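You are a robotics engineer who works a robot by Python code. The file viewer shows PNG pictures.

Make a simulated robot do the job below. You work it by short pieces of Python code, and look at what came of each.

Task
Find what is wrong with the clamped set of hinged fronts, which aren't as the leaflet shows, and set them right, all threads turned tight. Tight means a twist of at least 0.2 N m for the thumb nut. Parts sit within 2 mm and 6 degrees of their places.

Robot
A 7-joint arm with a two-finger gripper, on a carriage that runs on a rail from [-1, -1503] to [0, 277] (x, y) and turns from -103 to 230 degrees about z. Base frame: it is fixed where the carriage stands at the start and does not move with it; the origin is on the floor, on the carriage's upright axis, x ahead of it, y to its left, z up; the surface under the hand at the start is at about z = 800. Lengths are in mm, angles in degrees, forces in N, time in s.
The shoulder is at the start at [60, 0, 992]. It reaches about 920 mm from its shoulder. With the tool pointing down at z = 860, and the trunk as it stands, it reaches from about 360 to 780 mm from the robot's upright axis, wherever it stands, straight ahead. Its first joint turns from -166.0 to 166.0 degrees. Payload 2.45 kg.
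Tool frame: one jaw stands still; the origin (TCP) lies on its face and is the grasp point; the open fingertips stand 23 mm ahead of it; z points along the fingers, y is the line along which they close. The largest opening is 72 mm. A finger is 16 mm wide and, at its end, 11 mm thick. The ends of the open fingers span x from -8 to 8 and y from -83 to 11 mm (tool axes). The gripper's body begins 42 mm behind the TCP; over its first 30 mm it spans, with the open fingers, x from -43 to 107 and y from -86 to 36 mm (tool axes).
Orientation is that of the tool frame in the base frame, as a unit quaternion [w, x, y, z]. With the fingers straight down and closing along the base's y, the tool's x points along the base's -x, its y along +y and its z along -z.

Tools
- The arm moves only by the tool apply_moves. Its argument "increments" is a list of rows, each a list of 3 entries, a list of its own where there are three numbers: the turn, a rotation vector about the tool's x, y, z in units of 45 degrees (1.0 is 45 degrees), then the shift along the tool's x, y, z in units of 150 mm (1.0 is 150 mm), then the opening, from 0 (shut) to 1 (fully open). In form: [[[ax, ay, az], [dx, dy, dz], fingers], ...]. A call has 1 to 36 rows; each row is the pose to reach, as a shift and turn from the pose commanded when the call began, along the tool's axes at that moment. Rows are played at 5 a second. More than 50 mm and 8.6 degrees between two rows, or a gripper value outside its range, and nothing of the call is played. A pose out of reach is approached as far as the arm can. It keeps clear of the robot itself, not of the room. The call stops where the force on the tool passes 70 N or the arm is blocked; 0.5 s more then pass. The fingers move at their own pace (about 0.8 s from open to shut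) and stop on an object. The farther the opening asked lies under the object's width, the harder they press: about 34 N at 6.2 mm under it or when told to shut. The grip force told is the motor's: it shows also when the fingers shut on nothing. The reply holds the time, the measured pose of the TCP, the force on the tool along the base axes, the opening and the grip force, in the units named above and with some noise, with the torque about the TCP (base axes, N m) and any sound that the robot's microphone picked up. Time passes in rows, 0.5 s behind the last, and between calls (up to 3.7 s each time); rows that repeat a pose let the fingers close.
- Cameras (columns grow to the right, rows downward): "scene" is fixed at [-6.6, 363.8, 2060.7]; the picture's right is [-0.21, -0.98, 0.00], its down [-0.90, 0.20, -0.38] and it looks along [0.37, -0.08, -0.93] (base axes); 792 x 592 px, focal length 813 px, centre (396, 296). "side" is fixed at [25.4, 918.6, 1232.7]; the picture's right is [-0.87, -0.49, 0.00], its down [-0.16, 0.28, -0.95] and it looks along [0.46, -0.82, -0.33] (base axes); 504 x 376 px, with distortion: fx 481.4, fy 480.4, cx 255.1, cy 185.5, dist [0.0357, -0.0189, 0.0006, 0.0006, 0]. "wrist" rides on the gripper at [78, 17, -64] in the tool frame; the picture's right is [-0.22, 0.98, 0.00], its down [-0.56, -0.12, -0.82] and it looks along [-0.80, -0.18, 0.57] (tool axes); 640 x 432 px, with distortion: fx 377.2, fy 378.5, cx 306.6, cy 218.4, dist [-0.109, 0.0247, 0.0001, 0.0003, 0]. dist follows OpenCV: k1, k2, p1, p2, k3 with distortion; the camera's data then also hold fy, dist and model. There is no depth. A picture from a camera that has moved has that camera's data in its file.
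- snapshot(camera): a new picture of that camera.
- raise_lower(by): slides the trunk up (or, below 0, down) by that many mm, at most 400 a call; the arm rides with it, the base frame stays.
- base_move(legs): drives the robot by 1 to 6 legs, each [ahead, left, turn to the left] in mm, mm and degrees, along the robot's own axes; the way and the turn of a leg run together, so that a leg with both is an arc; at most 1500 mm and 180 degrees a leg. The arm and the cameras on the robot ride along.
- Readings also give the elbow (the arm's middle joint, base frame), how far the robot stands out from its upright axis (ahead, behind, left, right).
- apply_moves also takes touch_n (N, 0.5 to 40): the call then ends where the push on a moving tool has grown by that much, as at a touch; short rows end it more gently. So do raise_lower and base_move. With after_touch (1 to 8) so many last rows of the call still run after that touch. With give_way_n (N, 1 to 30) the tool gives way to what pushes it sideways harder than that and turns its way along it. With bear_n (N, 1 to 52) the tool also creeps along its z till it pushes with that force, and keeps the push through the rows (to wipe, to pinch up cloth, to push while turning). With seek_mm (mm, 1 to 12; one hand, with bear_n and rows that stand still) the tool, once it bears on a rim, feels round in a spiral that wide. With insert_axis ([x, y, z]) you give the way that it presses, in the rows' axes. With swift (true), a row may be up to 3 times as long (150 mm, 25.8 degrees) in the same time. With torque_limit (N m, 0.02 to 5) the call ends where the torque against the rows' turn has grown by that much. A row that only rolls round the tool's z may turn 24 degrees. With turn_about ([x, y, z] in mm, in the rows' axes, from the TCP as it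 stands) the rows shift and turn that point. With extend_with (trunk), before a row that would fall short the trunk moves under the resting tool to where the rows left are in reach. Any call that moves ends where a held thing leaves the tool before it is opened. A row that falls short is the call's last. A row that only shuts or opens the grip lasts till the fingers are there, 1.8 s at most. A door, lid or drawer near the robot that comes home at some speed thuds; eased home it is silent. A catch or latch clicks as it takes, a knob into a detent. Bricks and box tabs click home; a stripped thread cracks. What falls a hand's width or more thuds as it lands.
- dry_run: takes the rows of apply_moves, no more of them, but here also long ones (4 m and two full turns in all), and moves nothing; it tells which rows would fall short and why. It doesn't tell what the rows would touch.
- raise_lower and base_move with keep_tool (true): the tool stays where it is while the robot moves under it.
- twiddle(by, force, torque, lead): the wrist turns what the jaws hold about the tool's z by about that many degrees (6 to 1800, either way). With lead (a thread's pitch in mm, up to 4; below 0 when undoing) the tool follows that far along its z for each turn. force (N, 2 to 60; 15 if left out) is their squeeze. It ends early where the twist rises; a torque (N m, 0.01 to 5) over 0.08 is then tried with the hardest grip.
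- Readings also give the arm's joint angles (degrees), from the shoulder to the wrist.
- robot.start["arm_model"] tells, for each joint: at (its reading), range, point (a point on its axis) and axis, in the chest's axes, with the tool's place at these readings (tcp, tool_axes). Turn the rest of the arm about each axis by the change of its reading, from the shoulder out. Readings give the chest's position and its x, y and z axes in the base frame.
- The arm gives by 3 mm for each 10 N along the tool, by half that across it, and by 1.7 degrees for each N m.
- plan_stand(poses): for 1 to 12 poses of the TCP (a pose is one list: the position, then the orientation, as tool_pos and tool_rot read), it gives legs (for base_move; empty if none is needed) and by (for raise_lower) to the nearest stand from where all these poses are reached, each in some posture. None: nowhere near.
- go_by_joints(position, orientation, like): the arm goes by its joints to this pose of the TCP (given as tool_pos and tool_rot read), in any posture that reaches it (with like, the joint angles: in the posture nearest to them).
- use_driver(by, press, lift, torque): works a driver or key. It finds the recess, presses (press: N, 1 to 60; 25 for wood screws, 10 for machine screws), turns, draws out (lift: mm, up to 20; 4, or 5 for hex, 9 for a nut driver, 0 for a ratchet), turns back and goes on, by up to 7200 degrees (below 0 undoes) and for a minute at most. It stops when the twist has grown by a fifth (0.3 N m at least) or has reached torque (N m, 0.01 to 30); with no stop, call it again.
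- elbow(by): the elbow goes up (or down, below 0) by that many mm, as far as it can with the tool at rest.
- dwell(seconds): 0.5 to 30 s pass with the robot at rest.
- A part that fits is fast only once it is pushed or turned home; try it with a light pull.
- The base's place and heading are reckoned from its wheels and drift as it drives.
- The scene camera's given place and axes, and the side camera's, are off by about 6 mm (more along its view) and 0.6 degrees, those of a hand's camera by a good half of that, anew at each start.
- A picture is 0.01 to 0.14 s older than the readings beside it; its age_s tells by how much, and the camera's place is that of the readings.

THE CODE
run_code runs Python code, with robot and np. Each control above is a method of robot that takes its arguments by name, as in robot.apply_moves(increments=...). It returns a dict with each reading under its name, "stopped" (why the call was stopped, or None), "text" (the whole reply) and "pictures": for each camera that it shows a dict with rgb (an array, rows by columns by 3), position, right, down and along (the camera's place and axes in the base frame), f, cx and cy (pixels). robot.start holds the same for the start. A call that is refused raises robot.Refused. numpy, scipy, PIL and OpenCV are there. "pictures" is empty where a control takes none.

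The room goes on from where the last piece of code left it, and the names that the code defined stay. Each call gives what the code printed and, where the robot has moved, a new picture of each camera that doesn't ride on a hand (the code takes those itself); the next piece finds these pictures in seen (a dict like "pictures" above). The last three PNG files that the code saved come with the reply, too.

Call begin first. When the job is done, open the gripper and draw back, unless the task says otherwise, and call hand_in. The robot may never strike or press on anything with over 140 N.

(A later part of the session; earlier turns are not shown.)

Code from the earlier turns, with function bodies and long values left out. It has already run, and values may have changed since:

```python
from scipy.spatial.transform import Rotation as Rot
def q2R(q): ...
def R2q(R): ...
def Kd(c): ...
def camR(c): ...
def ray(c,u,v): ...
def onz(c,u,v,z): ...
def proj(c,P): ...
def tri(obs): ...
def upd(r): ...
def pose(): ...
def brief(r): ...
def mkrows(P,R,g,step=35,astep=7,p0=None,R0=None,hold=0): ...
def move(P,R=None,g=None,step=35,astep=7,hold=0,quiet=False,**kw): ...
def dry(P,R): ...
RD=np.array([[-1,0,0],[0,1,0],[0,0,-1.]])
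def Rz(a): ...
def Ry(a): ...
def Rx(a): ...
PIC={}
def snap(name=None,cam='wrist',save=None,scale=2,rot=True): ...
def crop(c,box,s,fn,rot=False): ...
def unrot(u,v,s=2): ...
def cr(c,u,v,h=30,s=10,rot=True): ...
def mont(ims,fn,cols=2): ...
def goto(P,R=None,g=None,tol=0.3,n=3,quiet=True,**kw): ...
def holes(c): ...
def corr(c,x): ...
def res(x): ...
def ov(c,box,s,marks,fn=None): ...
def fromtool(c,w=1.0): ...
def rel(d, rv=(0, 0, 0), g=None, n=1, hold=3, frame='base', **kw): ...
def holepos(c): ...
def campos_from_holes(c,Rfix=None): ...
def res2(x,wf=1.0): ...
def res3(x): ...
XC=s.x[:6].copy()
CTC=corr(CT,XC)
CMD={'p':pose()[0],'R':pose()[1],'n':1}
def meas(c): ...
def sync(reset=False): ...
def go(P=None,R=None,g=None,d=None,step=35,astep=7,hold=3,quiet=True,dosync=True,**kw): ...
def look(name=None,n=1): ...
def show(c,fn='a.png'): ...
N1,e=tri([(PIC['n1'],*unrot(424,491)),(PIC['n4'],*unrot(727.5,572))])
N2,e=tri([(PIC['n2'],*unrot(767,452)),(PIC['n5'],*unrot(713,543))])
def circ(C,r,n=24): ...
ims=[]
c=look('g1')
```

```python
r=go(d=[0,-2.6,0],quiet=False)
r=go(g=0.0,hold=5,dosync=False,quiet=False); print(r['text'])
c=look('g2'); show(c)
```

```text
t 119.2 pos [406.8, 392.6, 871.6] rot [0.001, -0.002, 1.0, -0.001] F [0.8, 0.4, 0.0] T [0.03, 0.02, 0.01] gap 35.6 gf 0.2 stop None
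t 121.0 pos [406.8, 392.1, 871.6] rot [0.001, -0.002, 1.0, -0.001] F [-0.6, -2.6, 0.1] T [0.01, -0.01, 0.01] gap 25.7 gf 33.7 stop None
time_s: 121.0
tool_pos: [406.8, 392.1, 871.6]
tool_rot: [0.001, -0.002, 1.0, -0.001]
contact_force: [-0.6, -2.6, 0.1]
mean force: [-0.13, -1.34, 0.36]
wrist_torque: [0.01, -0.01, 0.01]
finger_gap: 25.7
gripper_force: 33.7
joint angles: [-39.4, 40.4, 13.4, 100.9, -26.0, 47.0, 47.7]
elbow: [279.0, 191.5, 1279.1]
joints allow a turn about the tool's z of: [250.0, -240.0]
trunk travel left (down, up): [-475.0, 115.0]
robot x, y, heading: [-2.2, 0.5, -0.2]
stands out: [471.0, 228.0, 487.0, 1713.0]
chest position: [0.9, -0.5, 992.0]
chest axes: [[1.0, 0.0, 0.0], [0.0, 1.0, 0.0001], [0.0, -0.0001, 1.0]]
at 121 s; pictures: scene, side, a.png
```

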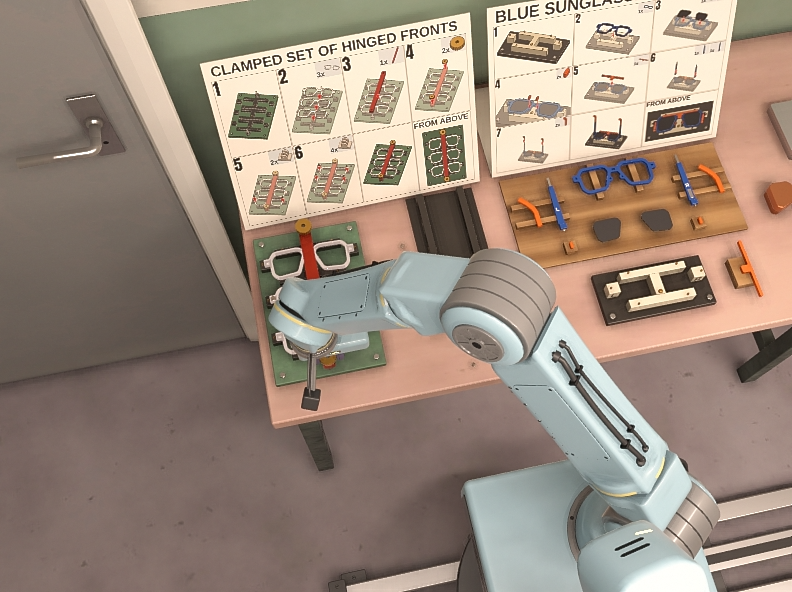

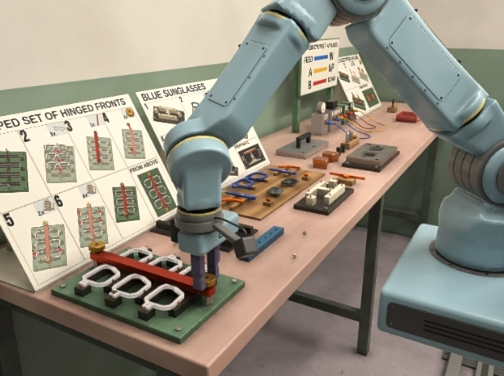

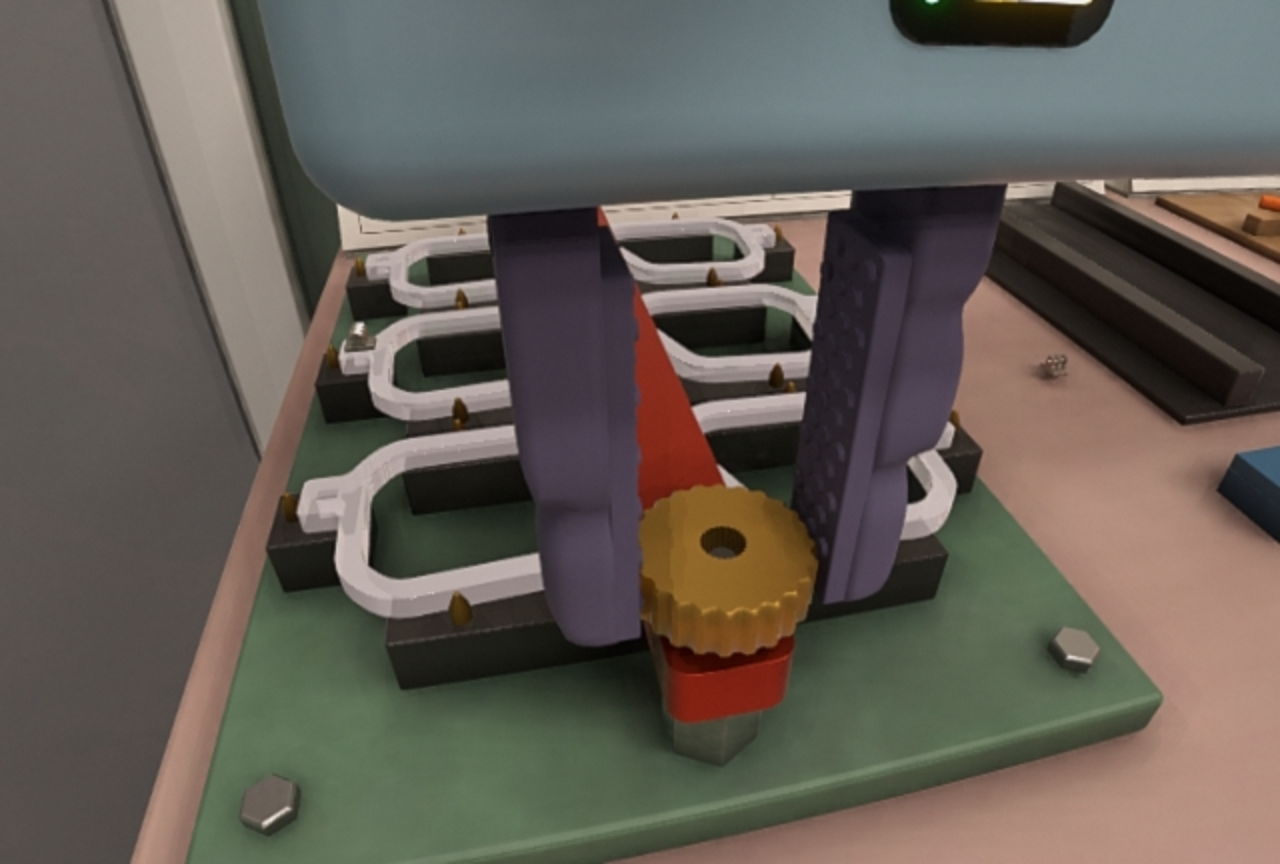

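```python
def twist(deg,n,lim,cy=-13.0):
    rows=[[[0,0,deg*i/n/45],[0,0,0],0.0] for i in range(1,n+1)]
    r=upd(robot.apply_moves(increments=rows,torque_limit=lim,turn_about=[0,cy,0])); brief(r)
    L=[]
    for i in range(4):
        r2=upd(robot.dwell(seconds=0.5)); R=q2R(r2['tool_rot'])
        F=np.array(r2['contact_force']); T=np.array(r2['wrist_torque'])
        L.append(T[2]-np.cross(R@np.array([0,cy,0])/1000,F)[2])
    print('torque about nut',np.array(L),'yaw',np.degrees(Rot.from_matrix(R@RD.T).as_rotvec()),'F',r2['mean force'] if 'mean force' in r2 else F)
    return r
r=twist(20,25,0.28); print(r['text'])
c=snap(); show(c)
```

```text
t 129.1 pos [411.3, 391.1, 872.7] rot [0.0, 0.17, 0.985, 0.0] F [0.7, -3.1, 0.3] T [0.04, -0.02, 0.23] gap 25.7 gf 34.0 stop None
torque about nut [0.12 0.09 0.06 0.04] yaw [  0.     0.   -19.92] F [0.21, -2.83, 0.51]
time_s: 129.1
tool_pos: [411.3, 391.1, 872.7]
tool_rot: [0.0, 0.17, 0.985, 0.0]
contact_force: [0.7, -3.1, 0.3]
wrist_torque: [0.04, -0.02, 0.23]
finger_gap: 25.7
gripper_force: 34.0
joint angles: [-42.3, 40.2, 8.4, 100.5, -20.5, 46.5, 62.6]
elbow: [273.3, 197.2, 1276.9]
joints allow a turn about the tool's z of: [230.0, -260.0]
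trunk travel left (down, up): [-475.0, 115.0]
robot x, y, heading: [-2.2, 0.5, -0.2]
stands out: [476.0, 228.0, 487.0, 1713.0]
chest position: [0.9, -0.6, 992.0]
chest axes: [[1.0, 0.0, 0.0], [0.0, 1.0, 0.0002], [0.0, -0.0002, 1.0]]
at 131 s; pictures: scene, side, a.png
```

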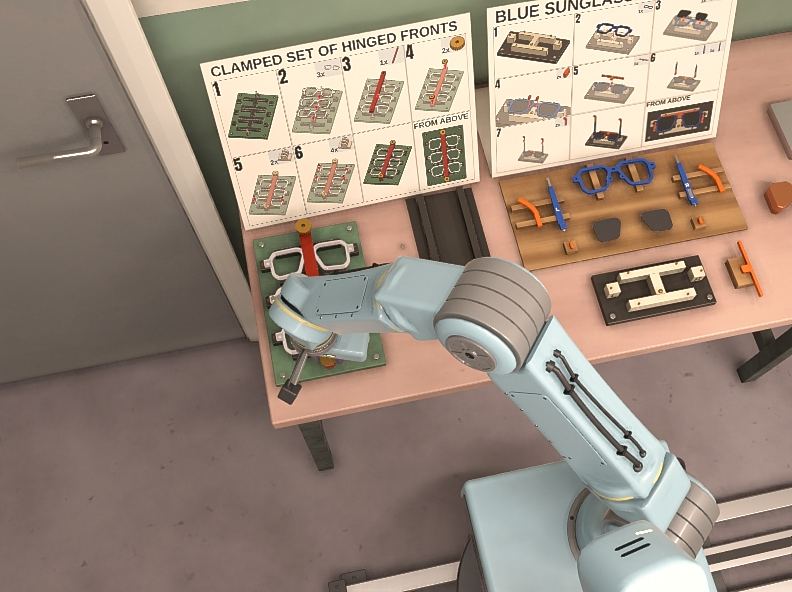

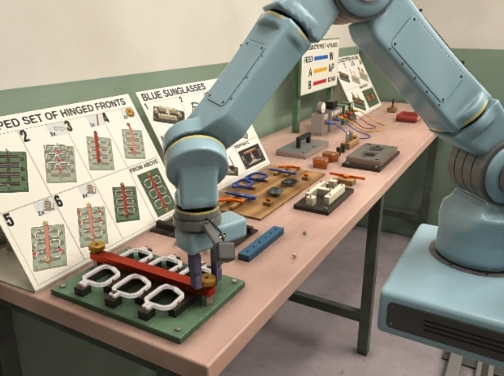

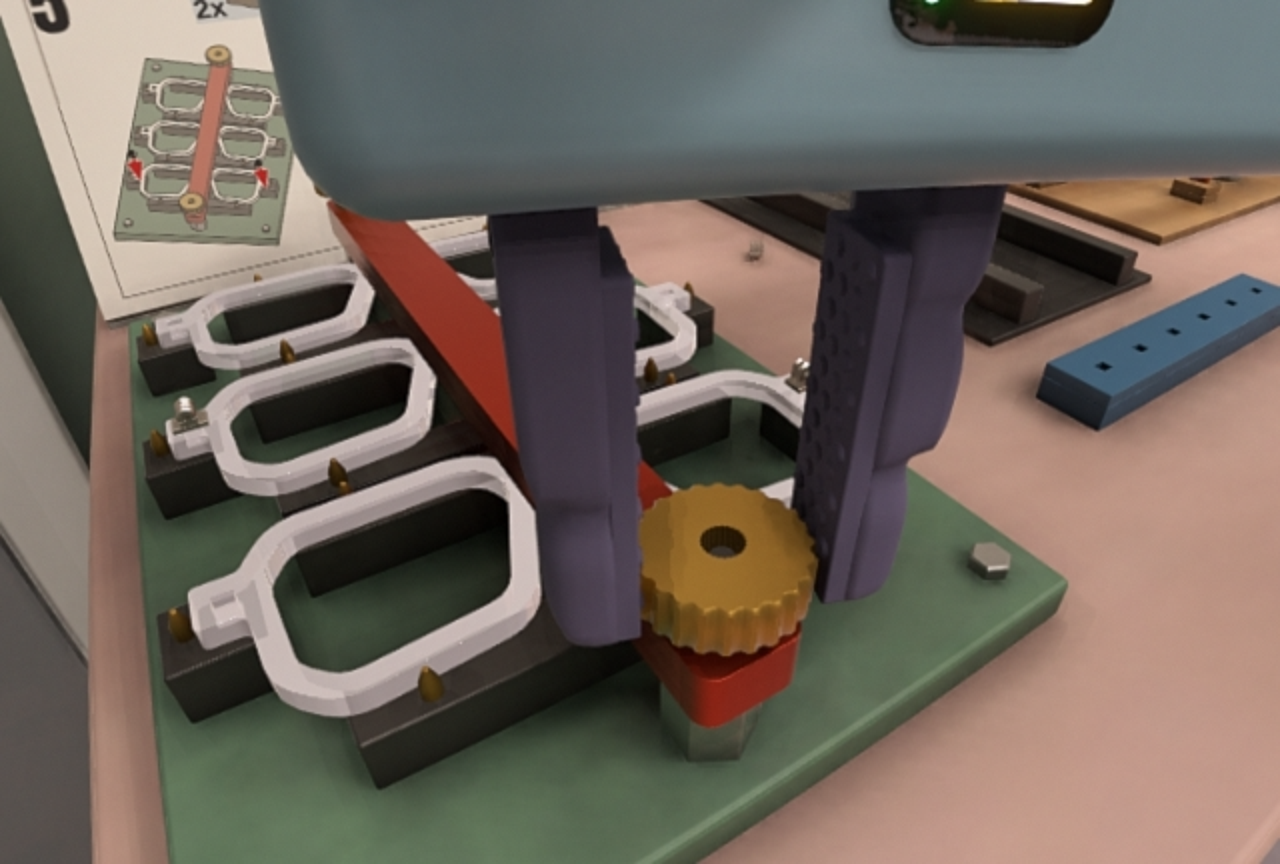

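```python
mont([cr(PIC['g2'],278,145,h=55,s=6),cr(c,278,145,h=55,s=6)],'a.png'); PIC['g3']=c
```

```text
at 131 s; pictures: a.png
```

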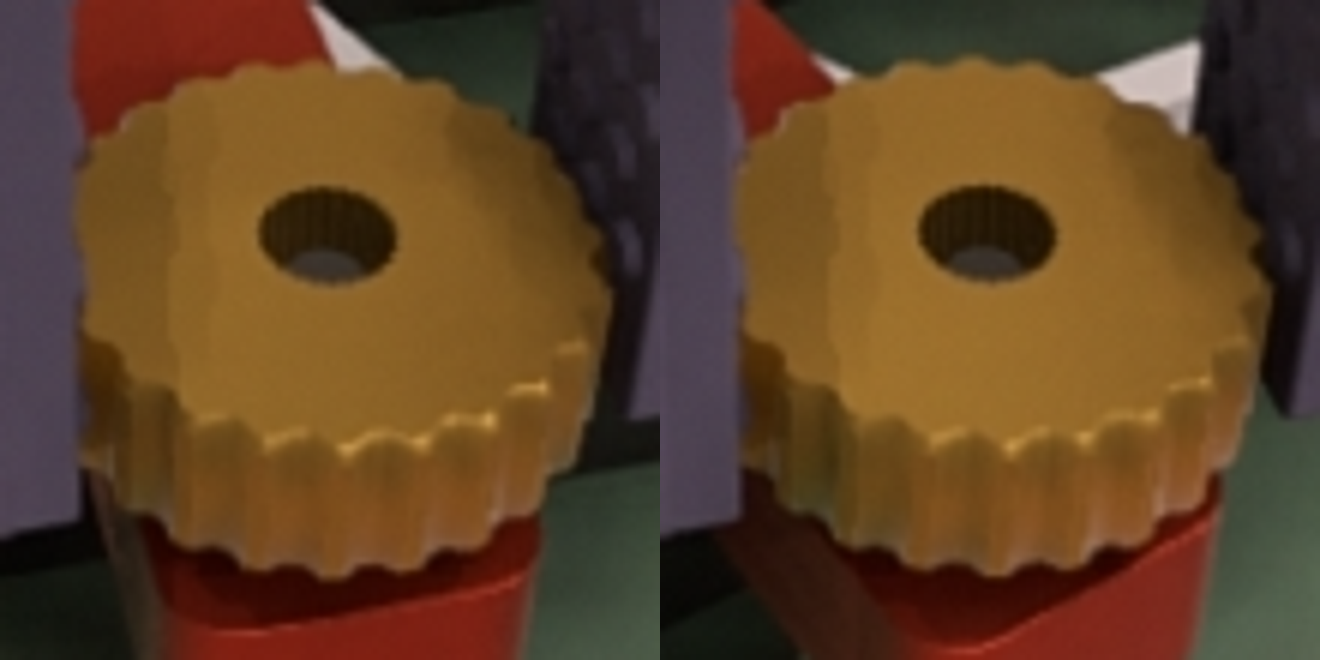

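```python
ims=[]
for k in range(2):
    r=twist(7,7,0.32); c=snap(); ims.append(cr(c,278,145,h=55,s=6))
    if r['stopped']: break
print(r['text'])
mont(ims,'a.png')
```

```text
t 133.5 pos [412.0, 390.6, 871.9] rot [0.0, 0.228, 0.974, 0.001] F [1.8, -0.2, 1.6] T [0.0, 0.03, 0.23] gap 25.7 gf 33.8 stop None
torque about nut [0.11 0.05 0.07 0.09] yaw [  0.     0.   -26.82] F [1.15, -0.8, 2.74]
t 137.7 pos [413.2, 390.5, 871.3] rot [0.0, 0.292, 0.956, -0.001] F [-0.3, -0.2, 0.6] T [-0.01, 0.02, 0.14] gap 25.7 gf 34.0 stop None
torque about nut [0.07 0.03 0.06 0.04] yaw [ -0.12  -0.12 -34.08] F [0.9, -0.6, -0.15]
time_s: 137.7
tool_pos: [413.2, 390.5, 871.3]
tool_rot: [0.0, 0.292, 0.956, -0.001]
contact_force: [-0.3, -0.2, 0.6]
wrist_torque: [-0.01, 0.02, 0.14]
finger_gap: 25.7
gripper_force: 34.0
joint angles: [-44.8, 40.1, 4.4, 100.3, -16.7, 46.3, 73.6]
elbow: [263.9, 207.5, 1277.0]
joints allow a turn about the tool's z of: [220.0, -280.0]
trunk travel left (down, up): [-475.0, 115.0]
robot x, y, heading: [-2.2, 0.5, -0.2]
stands out: [477.0, 228.0, 487.0, 1713.0]
chest position: [0.9, -0.4, 992.0]
chest axes: [[1.0, 0.0, 0.0], [0.0, 1.0, 0.0], [0.0, 0.0, 1.0]]
at 140 s; pictures: scene, side, a.png
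```

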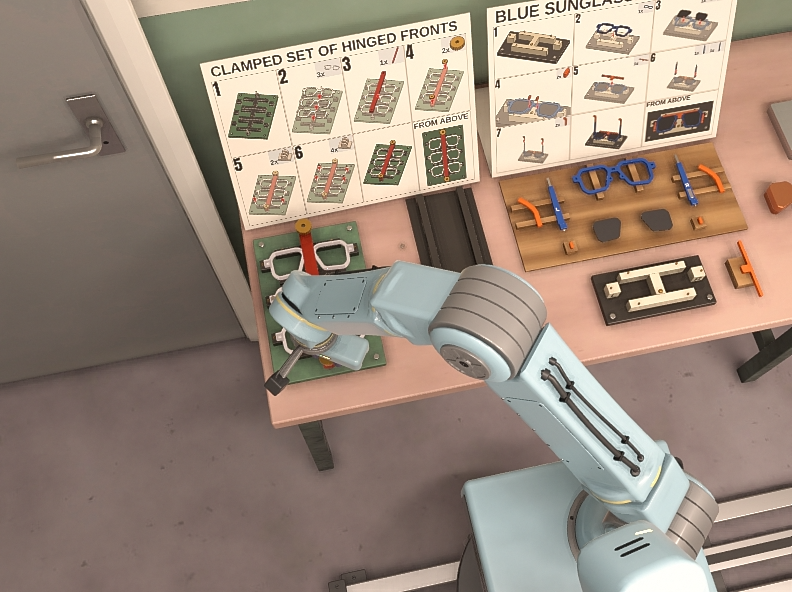

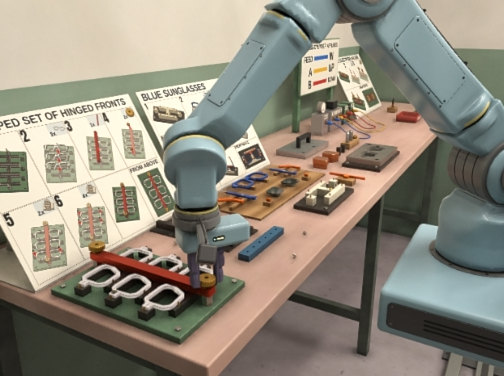

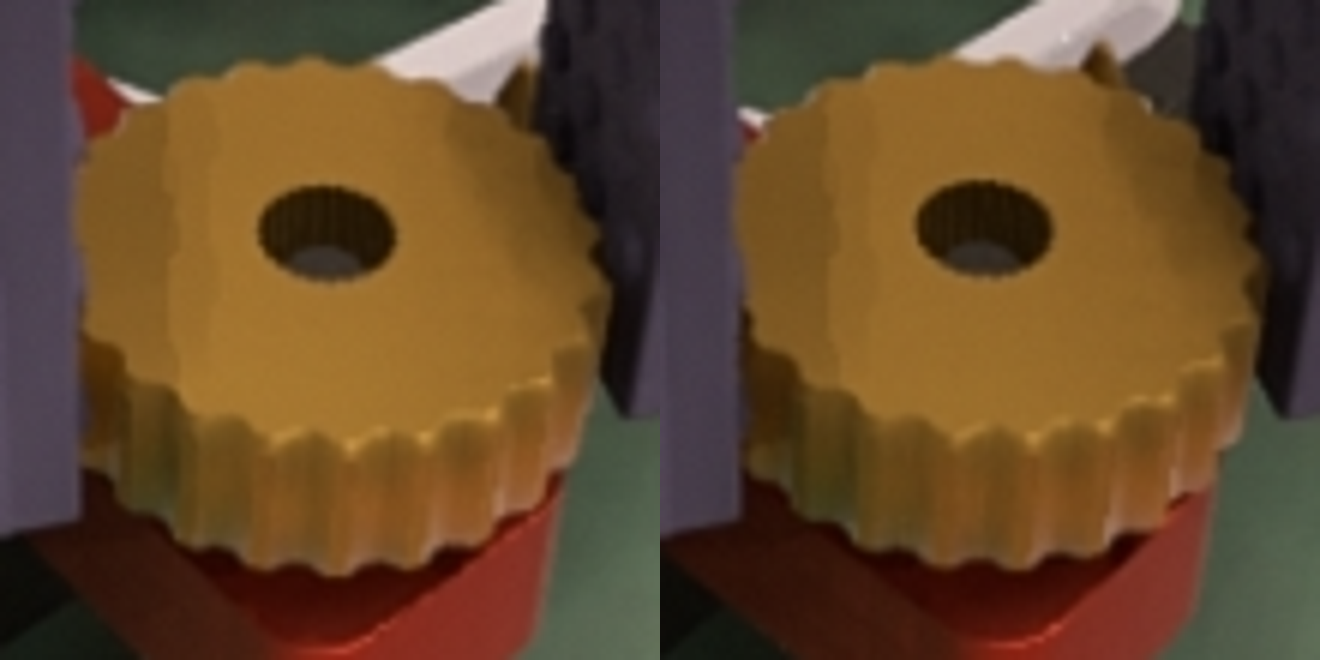

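```python
r=upd(robot.twiddle(by=45,force=34,torque=0.3,lead=0.8)); print(r['text'])
c=snap(); show(c); PIC['g4']=c
```

```text
time_s: 145.8
tool_pos: [417.7, 385.4, 872.0]
tool_rot: [0.004, 0.636, 0.771, 0.001]
contact_force: [4.1, 0.6, -0.2]
mean force: [3.9, 0.53, -0.23]
wrist_torque: [0.01, -0.04, 0.03]
finger_gap: 39.8
gripper_force: 0.0
joint angles: [-57.4, 40.6, -14.7, 100.6, 2.0, 47.0, 101.8]
elbow: [228.8, 242.1, 1277.0]
trunk travel left (down, up): [-475.0, 115.0]
robot x, y, heading: [-2.2, 0.5, -0.2]
stands out: [477.0, 228.0, 494.0, 1713.0]
chest position: [1.1, -0.4, 991.6]
chest axes: [[1.0, 0.0, -0.0003], [0.0, 1.0, -0.0001], [0.0003, 0.0001, 1.0]]
fingers rolled: 45.0
strokes: 1
at 146 s; pictures: scene, side, a.png
```

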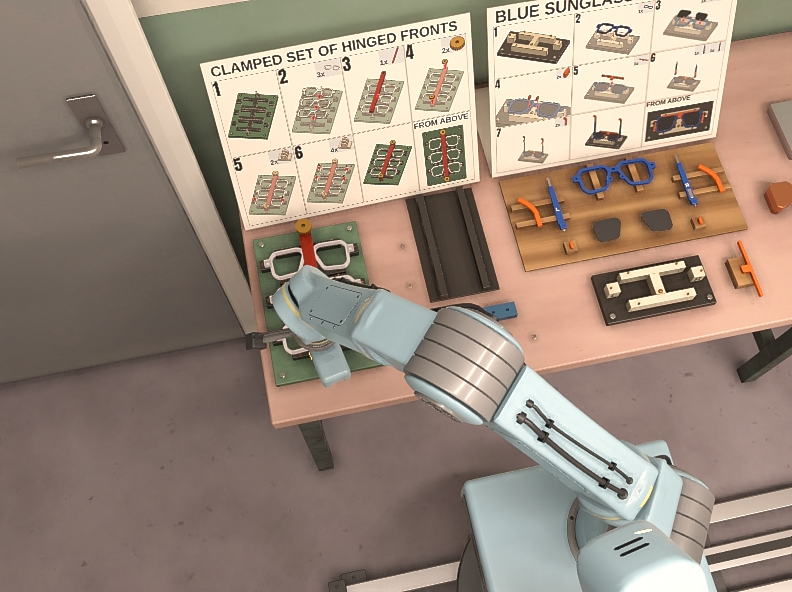

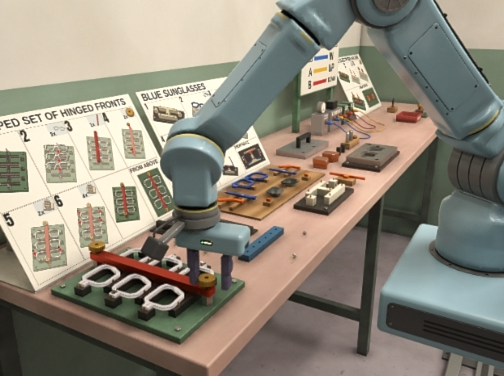

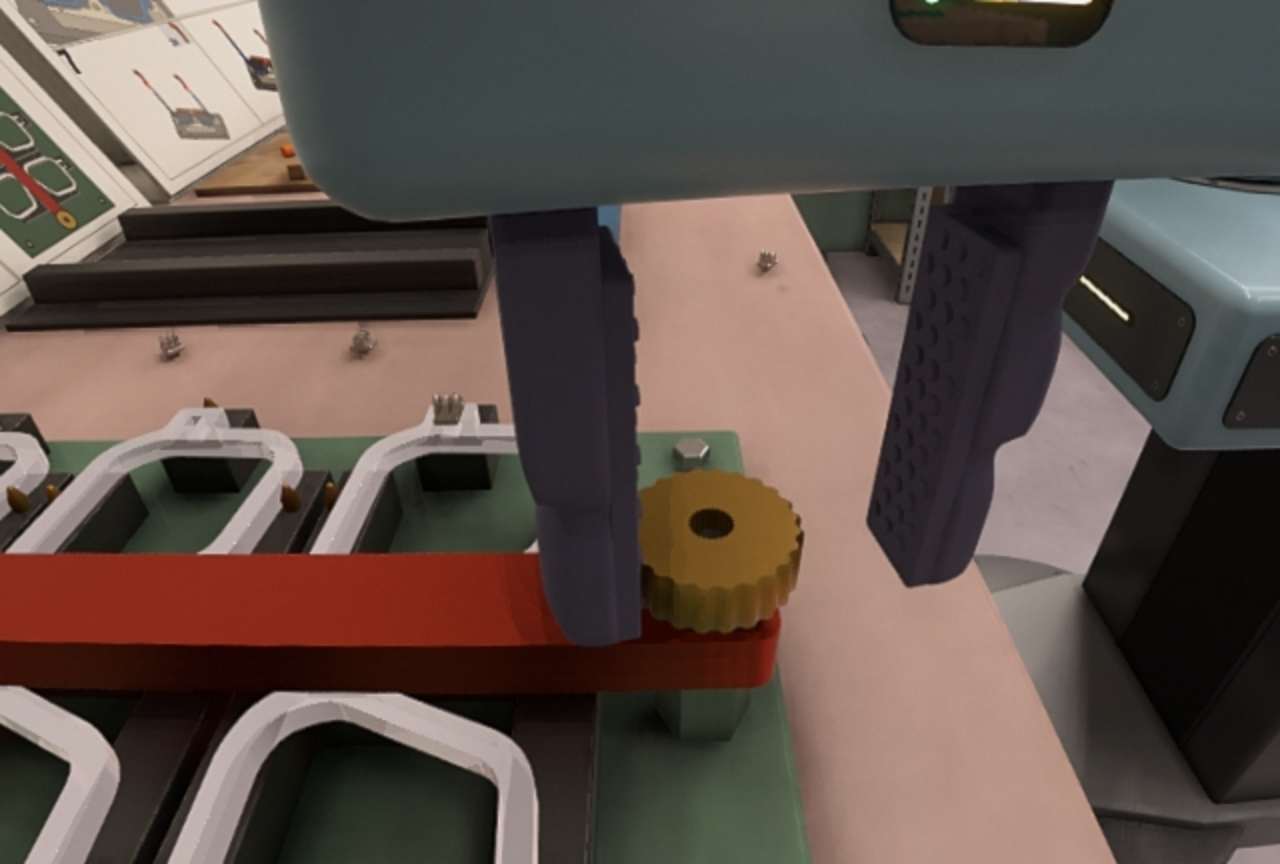

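```python
def toolpt(uv,axis,val):
    r=ray(CTC,*uv); o=CTC['position']; return o+r*(val-o[axis])/r[axis]
print(toolpt(unrot(723,542),2,871.3-856.9),toolpt(unrot(711,523),2,871.6-856.9))
sync(True); print(CMD['p'])
go(d=CMD['R']@np.array([0,3,0]))
go([*(N1[:2]+Rz(20)[:2,:2]@[0,16.5]),871],Rz(20)@RD,g=0.52,astep=5) if False else None
go(d=[0,0,25])
Rn=Rz(30)@RD
go(N1+Rn@[0,16,0]+[0,0,40],Rn,g=0.5)
go(N1+Rn@[0,16,0]+[0,0,13.5],Rn,step=10,touch_n=5,quiet=False)
c=look('g5'); show(c)
print(proj(c,N1),toolpt(proj(c,N1)[0],2,13.5))
```

```text
[  0.63 -13.06  14.4 ] [ -3.93 -12.54  14.7 ]
[417.68 385.87 871.78]
STOP/OFF stopped in row 3: the held thing left the tool; the commanded pose is now the measured one [ 0.02 -1.57 -0.3 ]
t 147.7 pos [419.0, 384.7, 896.1] rot [-0.001, 0.636, 0.772, -0.001] F [0.1, 0.9, -1.1] T [-0.01, -0.03, 0.01] gap 0.0 gf 26.3 stop stopped in row 3: the held thing left the tool; the commanded pose is now the measured one
t 153.4 pos [400.1, 394.3, 869.1] rot [0.0, -0.259, 0.966, 0.001] F [-0.9, -1.3, -0.2] T [0.01, -0.03, -0.01] gap 36.3 gf 0.1 stop None
[[266.18 165.36]] [  0.33 -16.64  13.5 ]
at 153 s; pictures: scene, side, a.png
```

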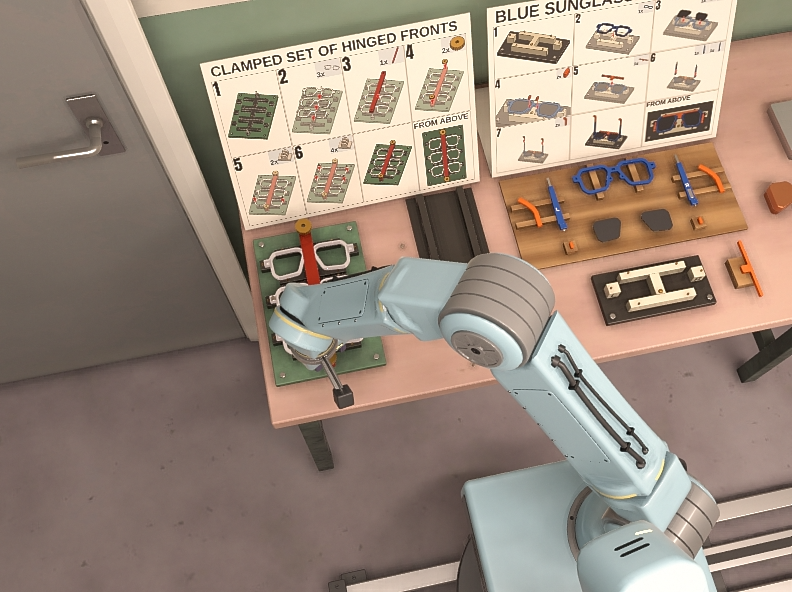

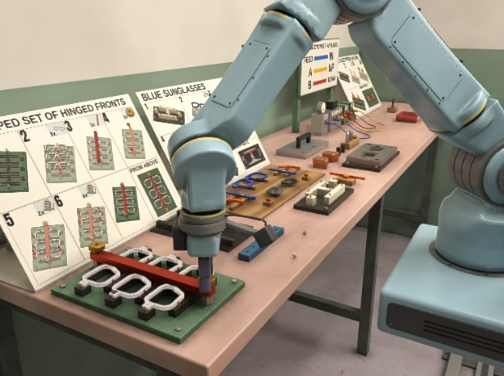

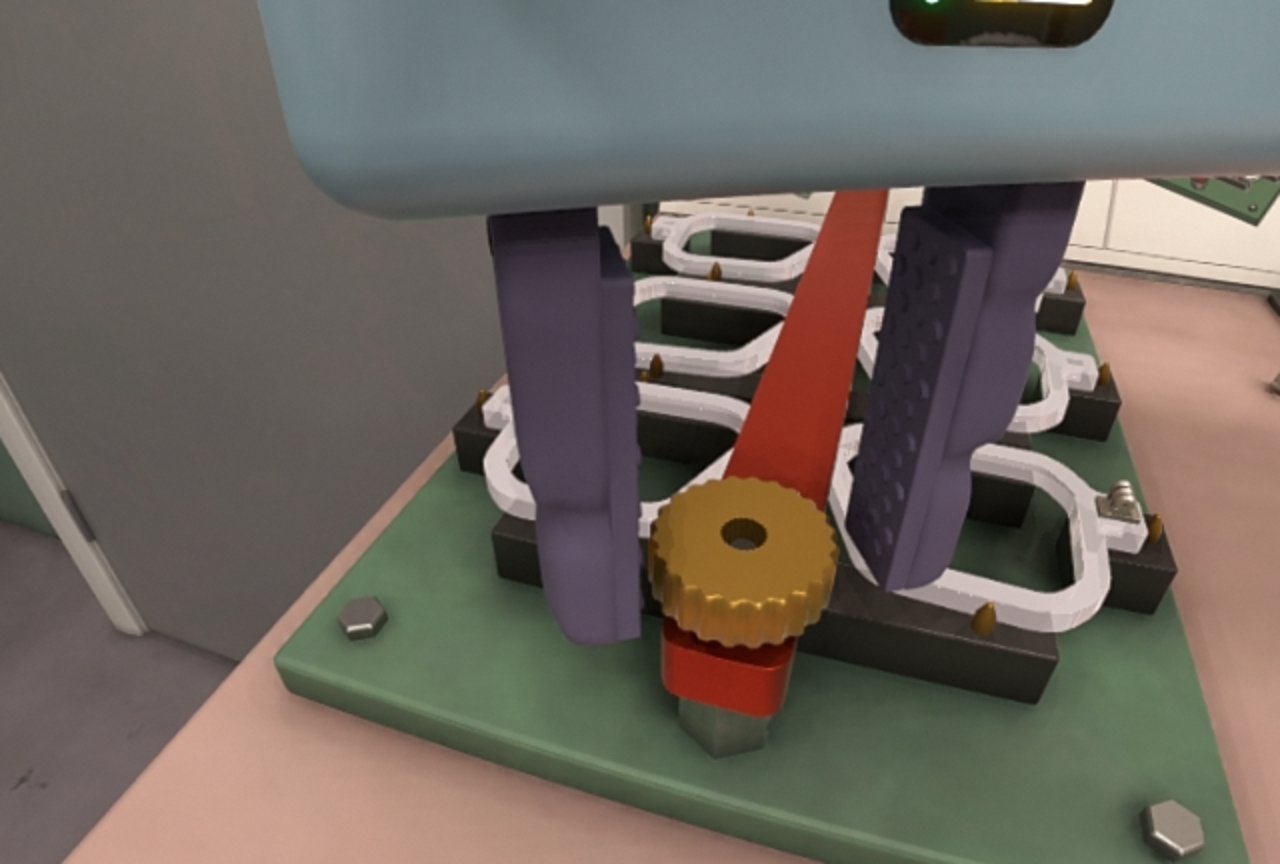

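```python
r=go(d=Rn@[0,-3,0])
r=go(g=0.0,hold=5,dosync=False,quiet=False)
ims=[cr(snap(),278,145,h=55,s=4)]
for lim in (0.15,0.22,0.28,0.34):
    r=twist(8,6,lim); c=snap(); ims.append(cr(c,278,145,h=55,s=4))
    print(lim,[l for l in r['text'].split('\n') if 'sound' in l or 'stop' in l])
mont(ims,'a.png',3)
```

```text
t 156.1 pos [399.2, 390.4, 871.0] rot [0.0, -0.259, 0.966, 0.001] F [-0.4, -0.6, 0.3] T [0.03, 0.0, 0.0] gap 25.9 gf 33.6 stop None
t 156.9 pos [400.1, 391.1, 870.9] rot [0.0, -0.252, 0.968, 0.0] F [-1.4, -0.9, -0.1] T [-0.01, -0.01, -0.21] gap 25.9 gf 33.9 stop stopped in row 2: the torque grew by the amount asked; the commanded pose is now the measured one
torque about nut [-0.07 -0.02 -0.02 -0.06] yaw [ 0.    0.   29.55] F [-1.03, -0.7, 0.31]
0.15 ['stopped in row 2: the torque grew by the amount asked; the commanded pose is now the measured one']
t 160.8 pos [403.9, 390.7, 870.5] rot [-0.001, -0.19, 0.982, -0.001] F [1.6, -1.5, 0.6] T [0.0, 0.0, 0.04] gap 25.2 gf 33.3 stop None
torque about nut [ 0.05  0.08 -0.    0.01] yaw [-0.12  0.12 21.9 ] F [0.61, -0.26, 0.27]
0.22 []
t 164.3 pos [404.1, 390.5, 869.9] rot [-0.002, -0.12, 0.993, -0.002] F [0.5, -1.1, 0.0] T [-0.05, 0.04, 0.11] gap 24.0 gf 33.9 stop None
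torque about nut [0.07 0.09 0.05 0.06] yaw [-0.11  0.23 13.78] F [2.38, -0.78, 0.52]
0.28 []
t 168.6 pos [406.7, 390.5, 871.3] rot [0.0, -0.054, 0.999, -0.002] F [1.2, -3.7, 0.9] T [0.02, -0.01, 0.33] gap 24.0 gf 34.0 stop None
torque about nut [0.14 0.1  0.09 0.07] yaw [-0.11 -0.11  5.73] F [0.84, -3.26, 0.02]
0.34 []
at 171 s; pictures: scene, side, a.png
```

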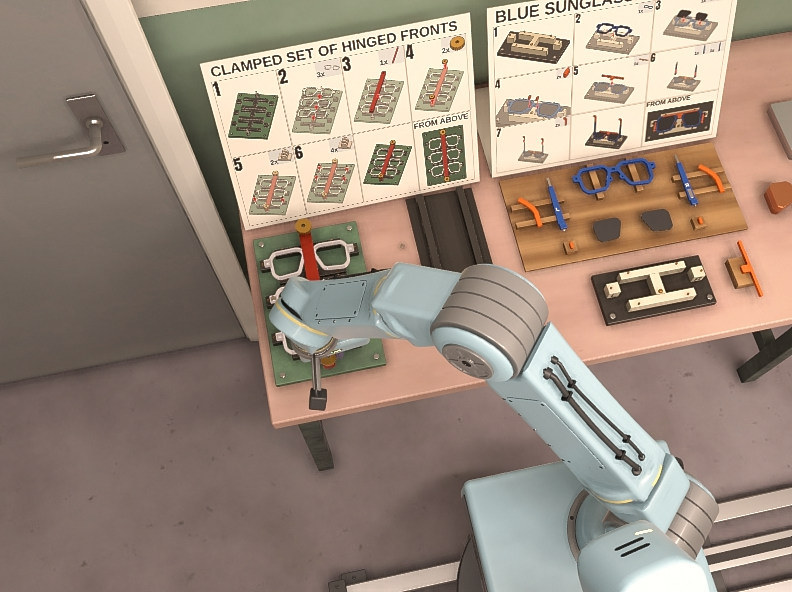

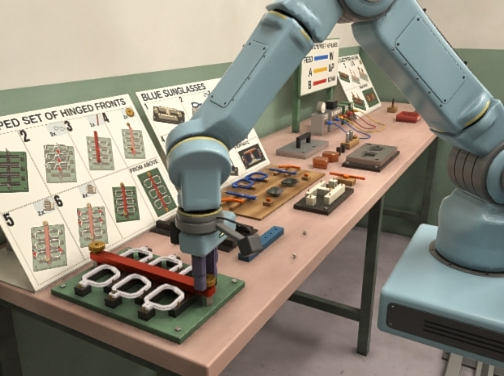

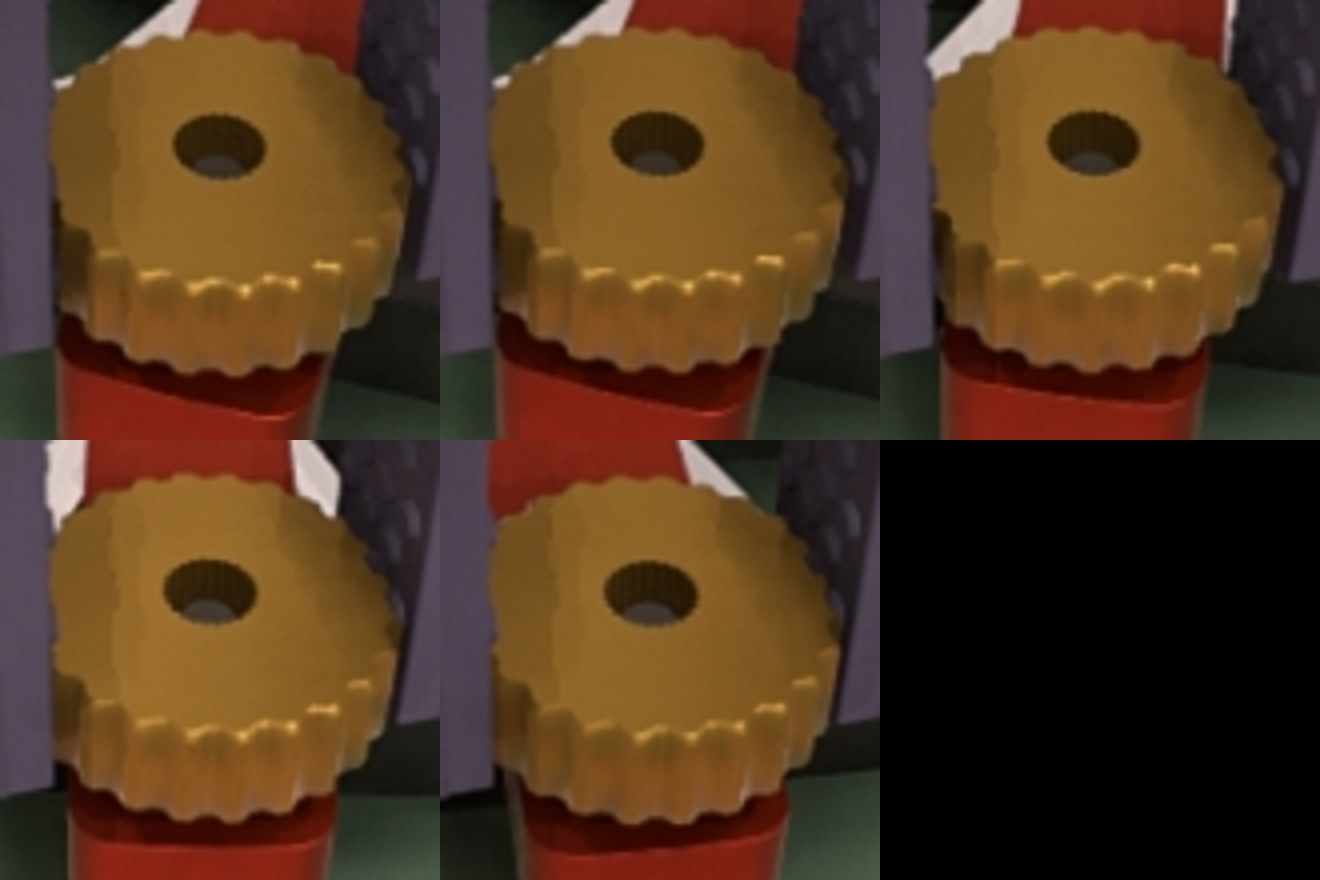

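```python
r=twist(4,4,0.22); c=snap(); ims.append(cr(c,278,145,h=55,s=4)); mont(ims,'a.png',3)
sync(True)
r=go(g=0.52,hold=4,quiet=False)
go(d=CMD['R']@np.array([0,3,0])); go(d=[0,0,40],quiet=False)
```

```text
t 171.5 pos [406.9, 390.5, 871.3] rot [0.001, -0.045, 0.999, -0.001] F [0.1, -0.9, 0.7] T [0.0, 0.0, -0.13] gap 24.0 gf 33.2 stop stopped in row 3: the torque grew by the amount asked; the commanded pose is now the measured one
torque about nut [-0.09 -0.04 -0.08 -0.02] yaw [-0.11  0.    5.39] F [-0.43, -0.93, 0.14]
t 174.9 pos [406.8, 390.8, 871.3] rot [0.0, -0.047, 0.999, -0.001] F [-0.1, 1.8, 0.8] T [0.04, -0.01, 0.0] gap 37.9 gf 0.1 stop None
t 176.9 pos [405.4, 396.2, 910.6] rot [0.0, -0.047, 0.999, -0.001] F [0.1, -0.2, -0.7] T [0.02, -0.01, 0.0] gap 37.9 gf 0.1 stop None
at 177 s; pictures: scene, side, a.png
```

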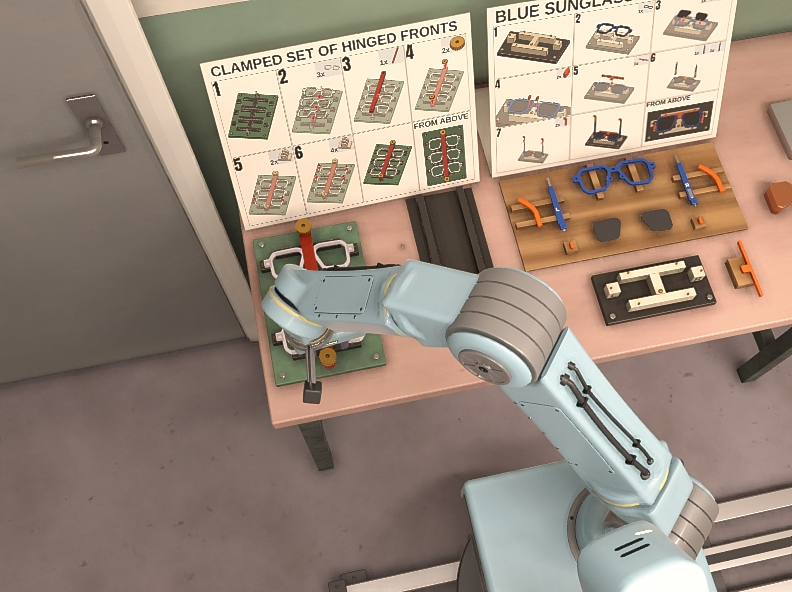

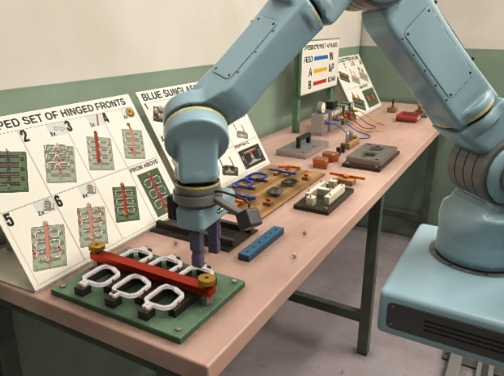

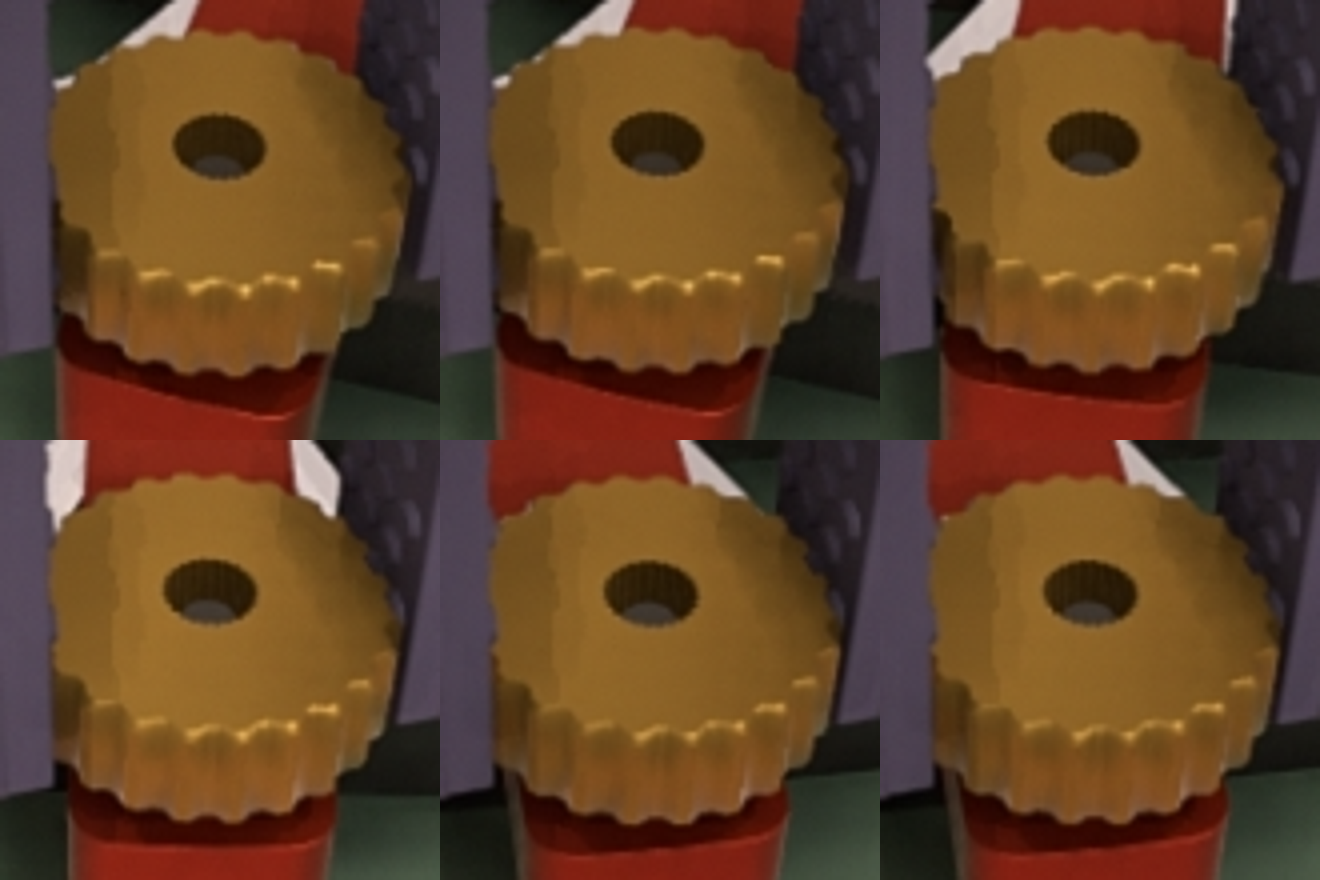

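```python
Rn=Rz(15)@RD
go(N2+Rn@[0,16,0]+[0,0,50],Rn,g=0.5)
go(N2+Rn@[0,16,0]+[0,0,13.7],Rn,step=10,touch_n=5,quiet=False)
c=look('g6'); show(c,'b.png')
r=go(d=Rn@[0,-3,0],quiet=False)
r=go(g=0.0,hold=5,dosync=False,quiet=False)
ims=[cr(snap(),278,145,h=55,s=4)]
for lim in (0.2,0.26):
    r=twist(8,6,lim); c=snap(); ims.append(cr(c,278,145,h=55,s=4))
mont(ims,'a.png',3)
```

```text
t 181.3 pos [634.9, 393.7, 870.2] rot [0.0, -0.13, 0.991, 0.001] F [-0.4, -1.0, -0.6] T [0.01, -0.03, 0.02] gap 35.6 gf 0.1 stop None
t 182.2 pos [634.2, 391.9, 869.6] rot [0.0, -0.13, 0.991, 0.001] F [-1.3, 2.1, -1.8] T [0.03, 0.04, 0.02] gap 35.6 gf 0.0 stop None
t 184.0 pos [634.4, 391.6, 869.6] rot [-0.002, -0.13, 0.991, -0.001] F [-1.2, 2.7, 0.8] T [-0.03, 0.0, 0.05] gap 24.9 gf 33.5 stop None
t 185.9 pos [636.4, 391.3, 871.7] rot [-0.002, -0.064, 0.998, -0.001] F [-2.3, 0.7, -0.3] T [-0.01, -0.01, 0.1] gap 24.9 gf 34.1 stop None
torque about nut [0.05 0.04 0.08 0.04] yaw [-0.23  0.11  7.22] F [-2.73, 0.85, 0.12]
t 189.3 pos [638.4, 391.8, 870.3] rot [0.0, 0.004, 1.0, -0.002] F [-1.9, 0.8, 3.5] T [0.0, 0.02, 0.15] gap 24.9 gf 33.9 stop None
torque about nut [0.06 0.08 0.07 0.11] yaw [-0.34  0.   -0.69] F [-1.87, 1.28, 2.83]
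at 191 s; pictures: scene, side, b.png, a.png
```

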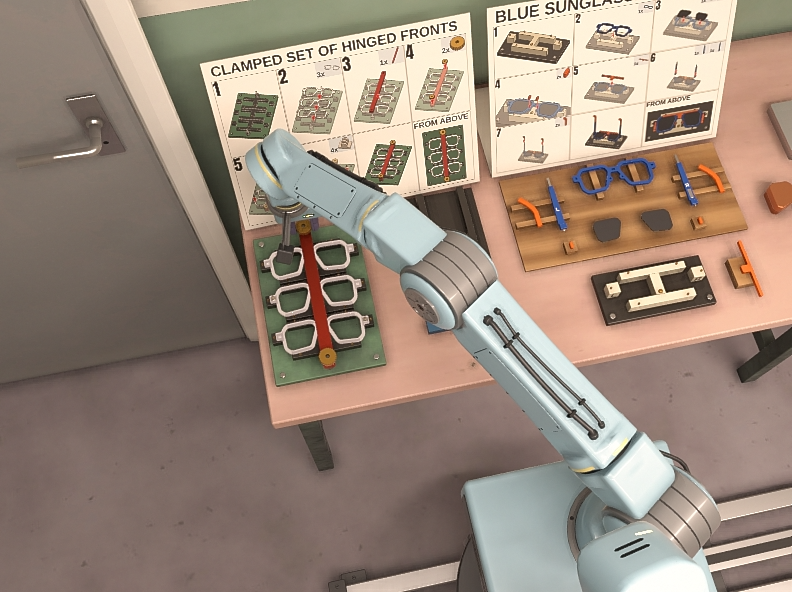

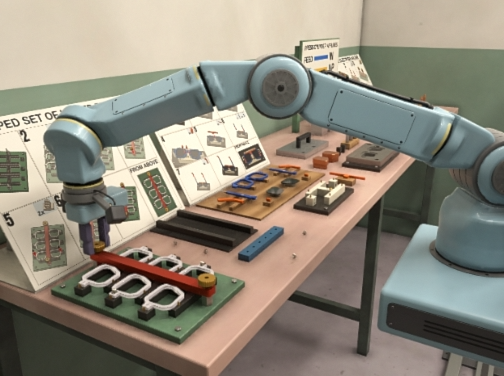

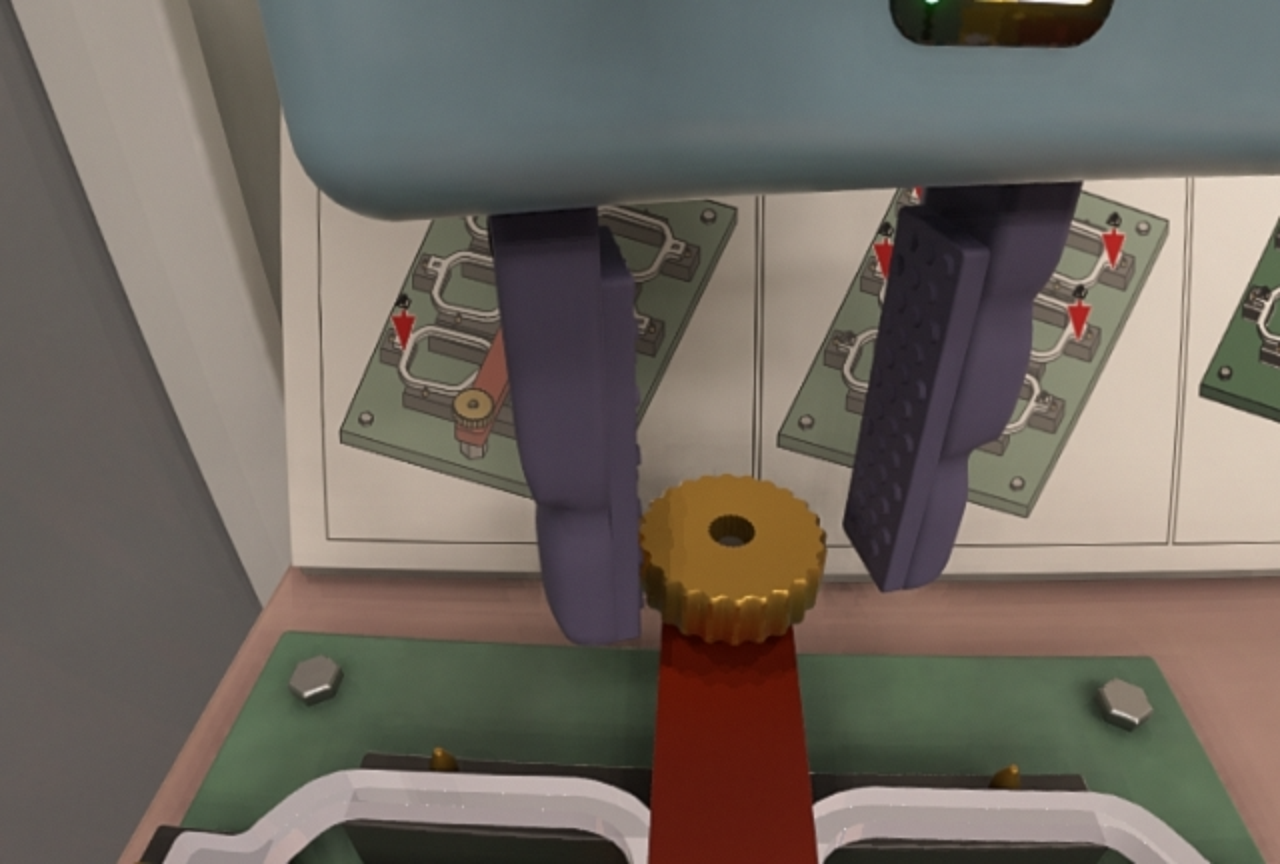

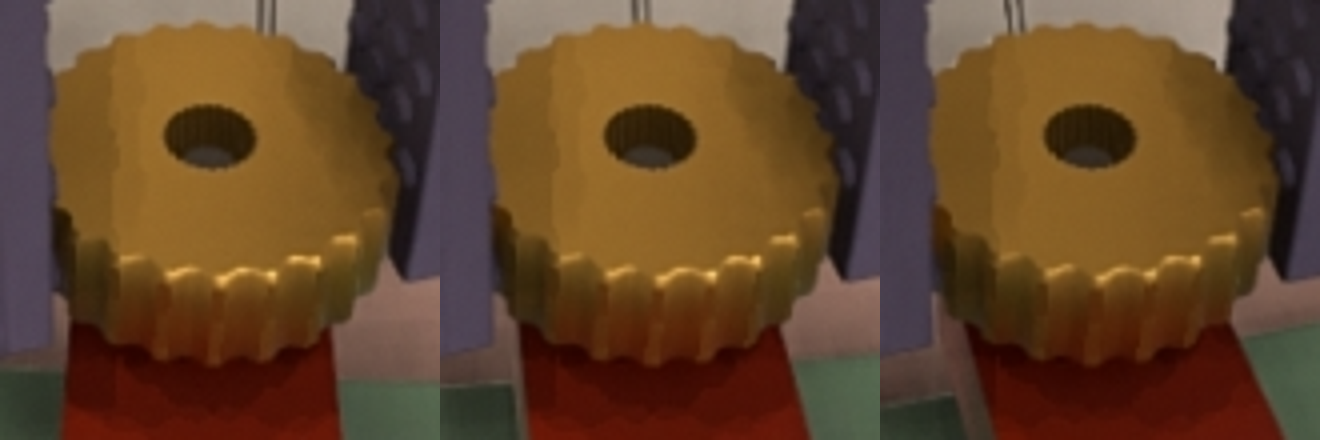

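```python
for k in range(4):
    r=twist(8,6,0.26); c=snap(); ims.append(cr(c,278,145,h=55,s=4))
    if r['stopped']: break
mont(ims,'a.png',3)
```

```text
t 193.6 pos [639.8, 391.6, 871.0] rot [-0.001, 0.074, 0.997, -0.001] F [-4.8, 0.2, 1.5] T [0.04, -0.02, 0.16] gap 24.9 gf 34.1 stop None
torque about nut [0.11 0.12 0.11 0.13] yaw [ 0.    0.23 -8.72] F [-3.68, 0.36, 0.97]
t 198.1 pos [641.5, 392.0, 870.5] rot [0.0, 0.143, 0.99, 0.0] F [-4.0, 1.2, 1.1] T [0.05, -0.02, 0.18] gap 24.9 gf 33.9 stop None
torque about nut [0.15 0.11 0.16 0.04] yaw [  0.     0.12 -16.68] F [-4.54, 0.58, 1.01]
t 202.5 pos [644.4, 390.9, 870.6] rot [-0.002, 0.212, 0.977, 0.001] F [-4.0, 1.4, 1.0] T [0.08, 0.01, 0.15] gap 24.9 gf 33.8 stop None
torque about nut [0.13 0.11 0.09 0.1 ] yaw [  0.23   0.12 -24.96] F [-3.94, 0.43, 0.95]
t 206.7 pos [644.0, 389.7, 869.6] rot [-0.001, 0.278, 0.961, 0.001] F [-8.3, -0.4, 1.4] T [0.01, -0.03, 0.18] gap 24.9 gf 34.0 stop None
torque about nut [0.16 0.15 0.06 0.05] yaw [  0.     0.23 -32.88] F [-6.28, -0.35, -0.04]
at 209 s; pictures: scene, side, a.png
```

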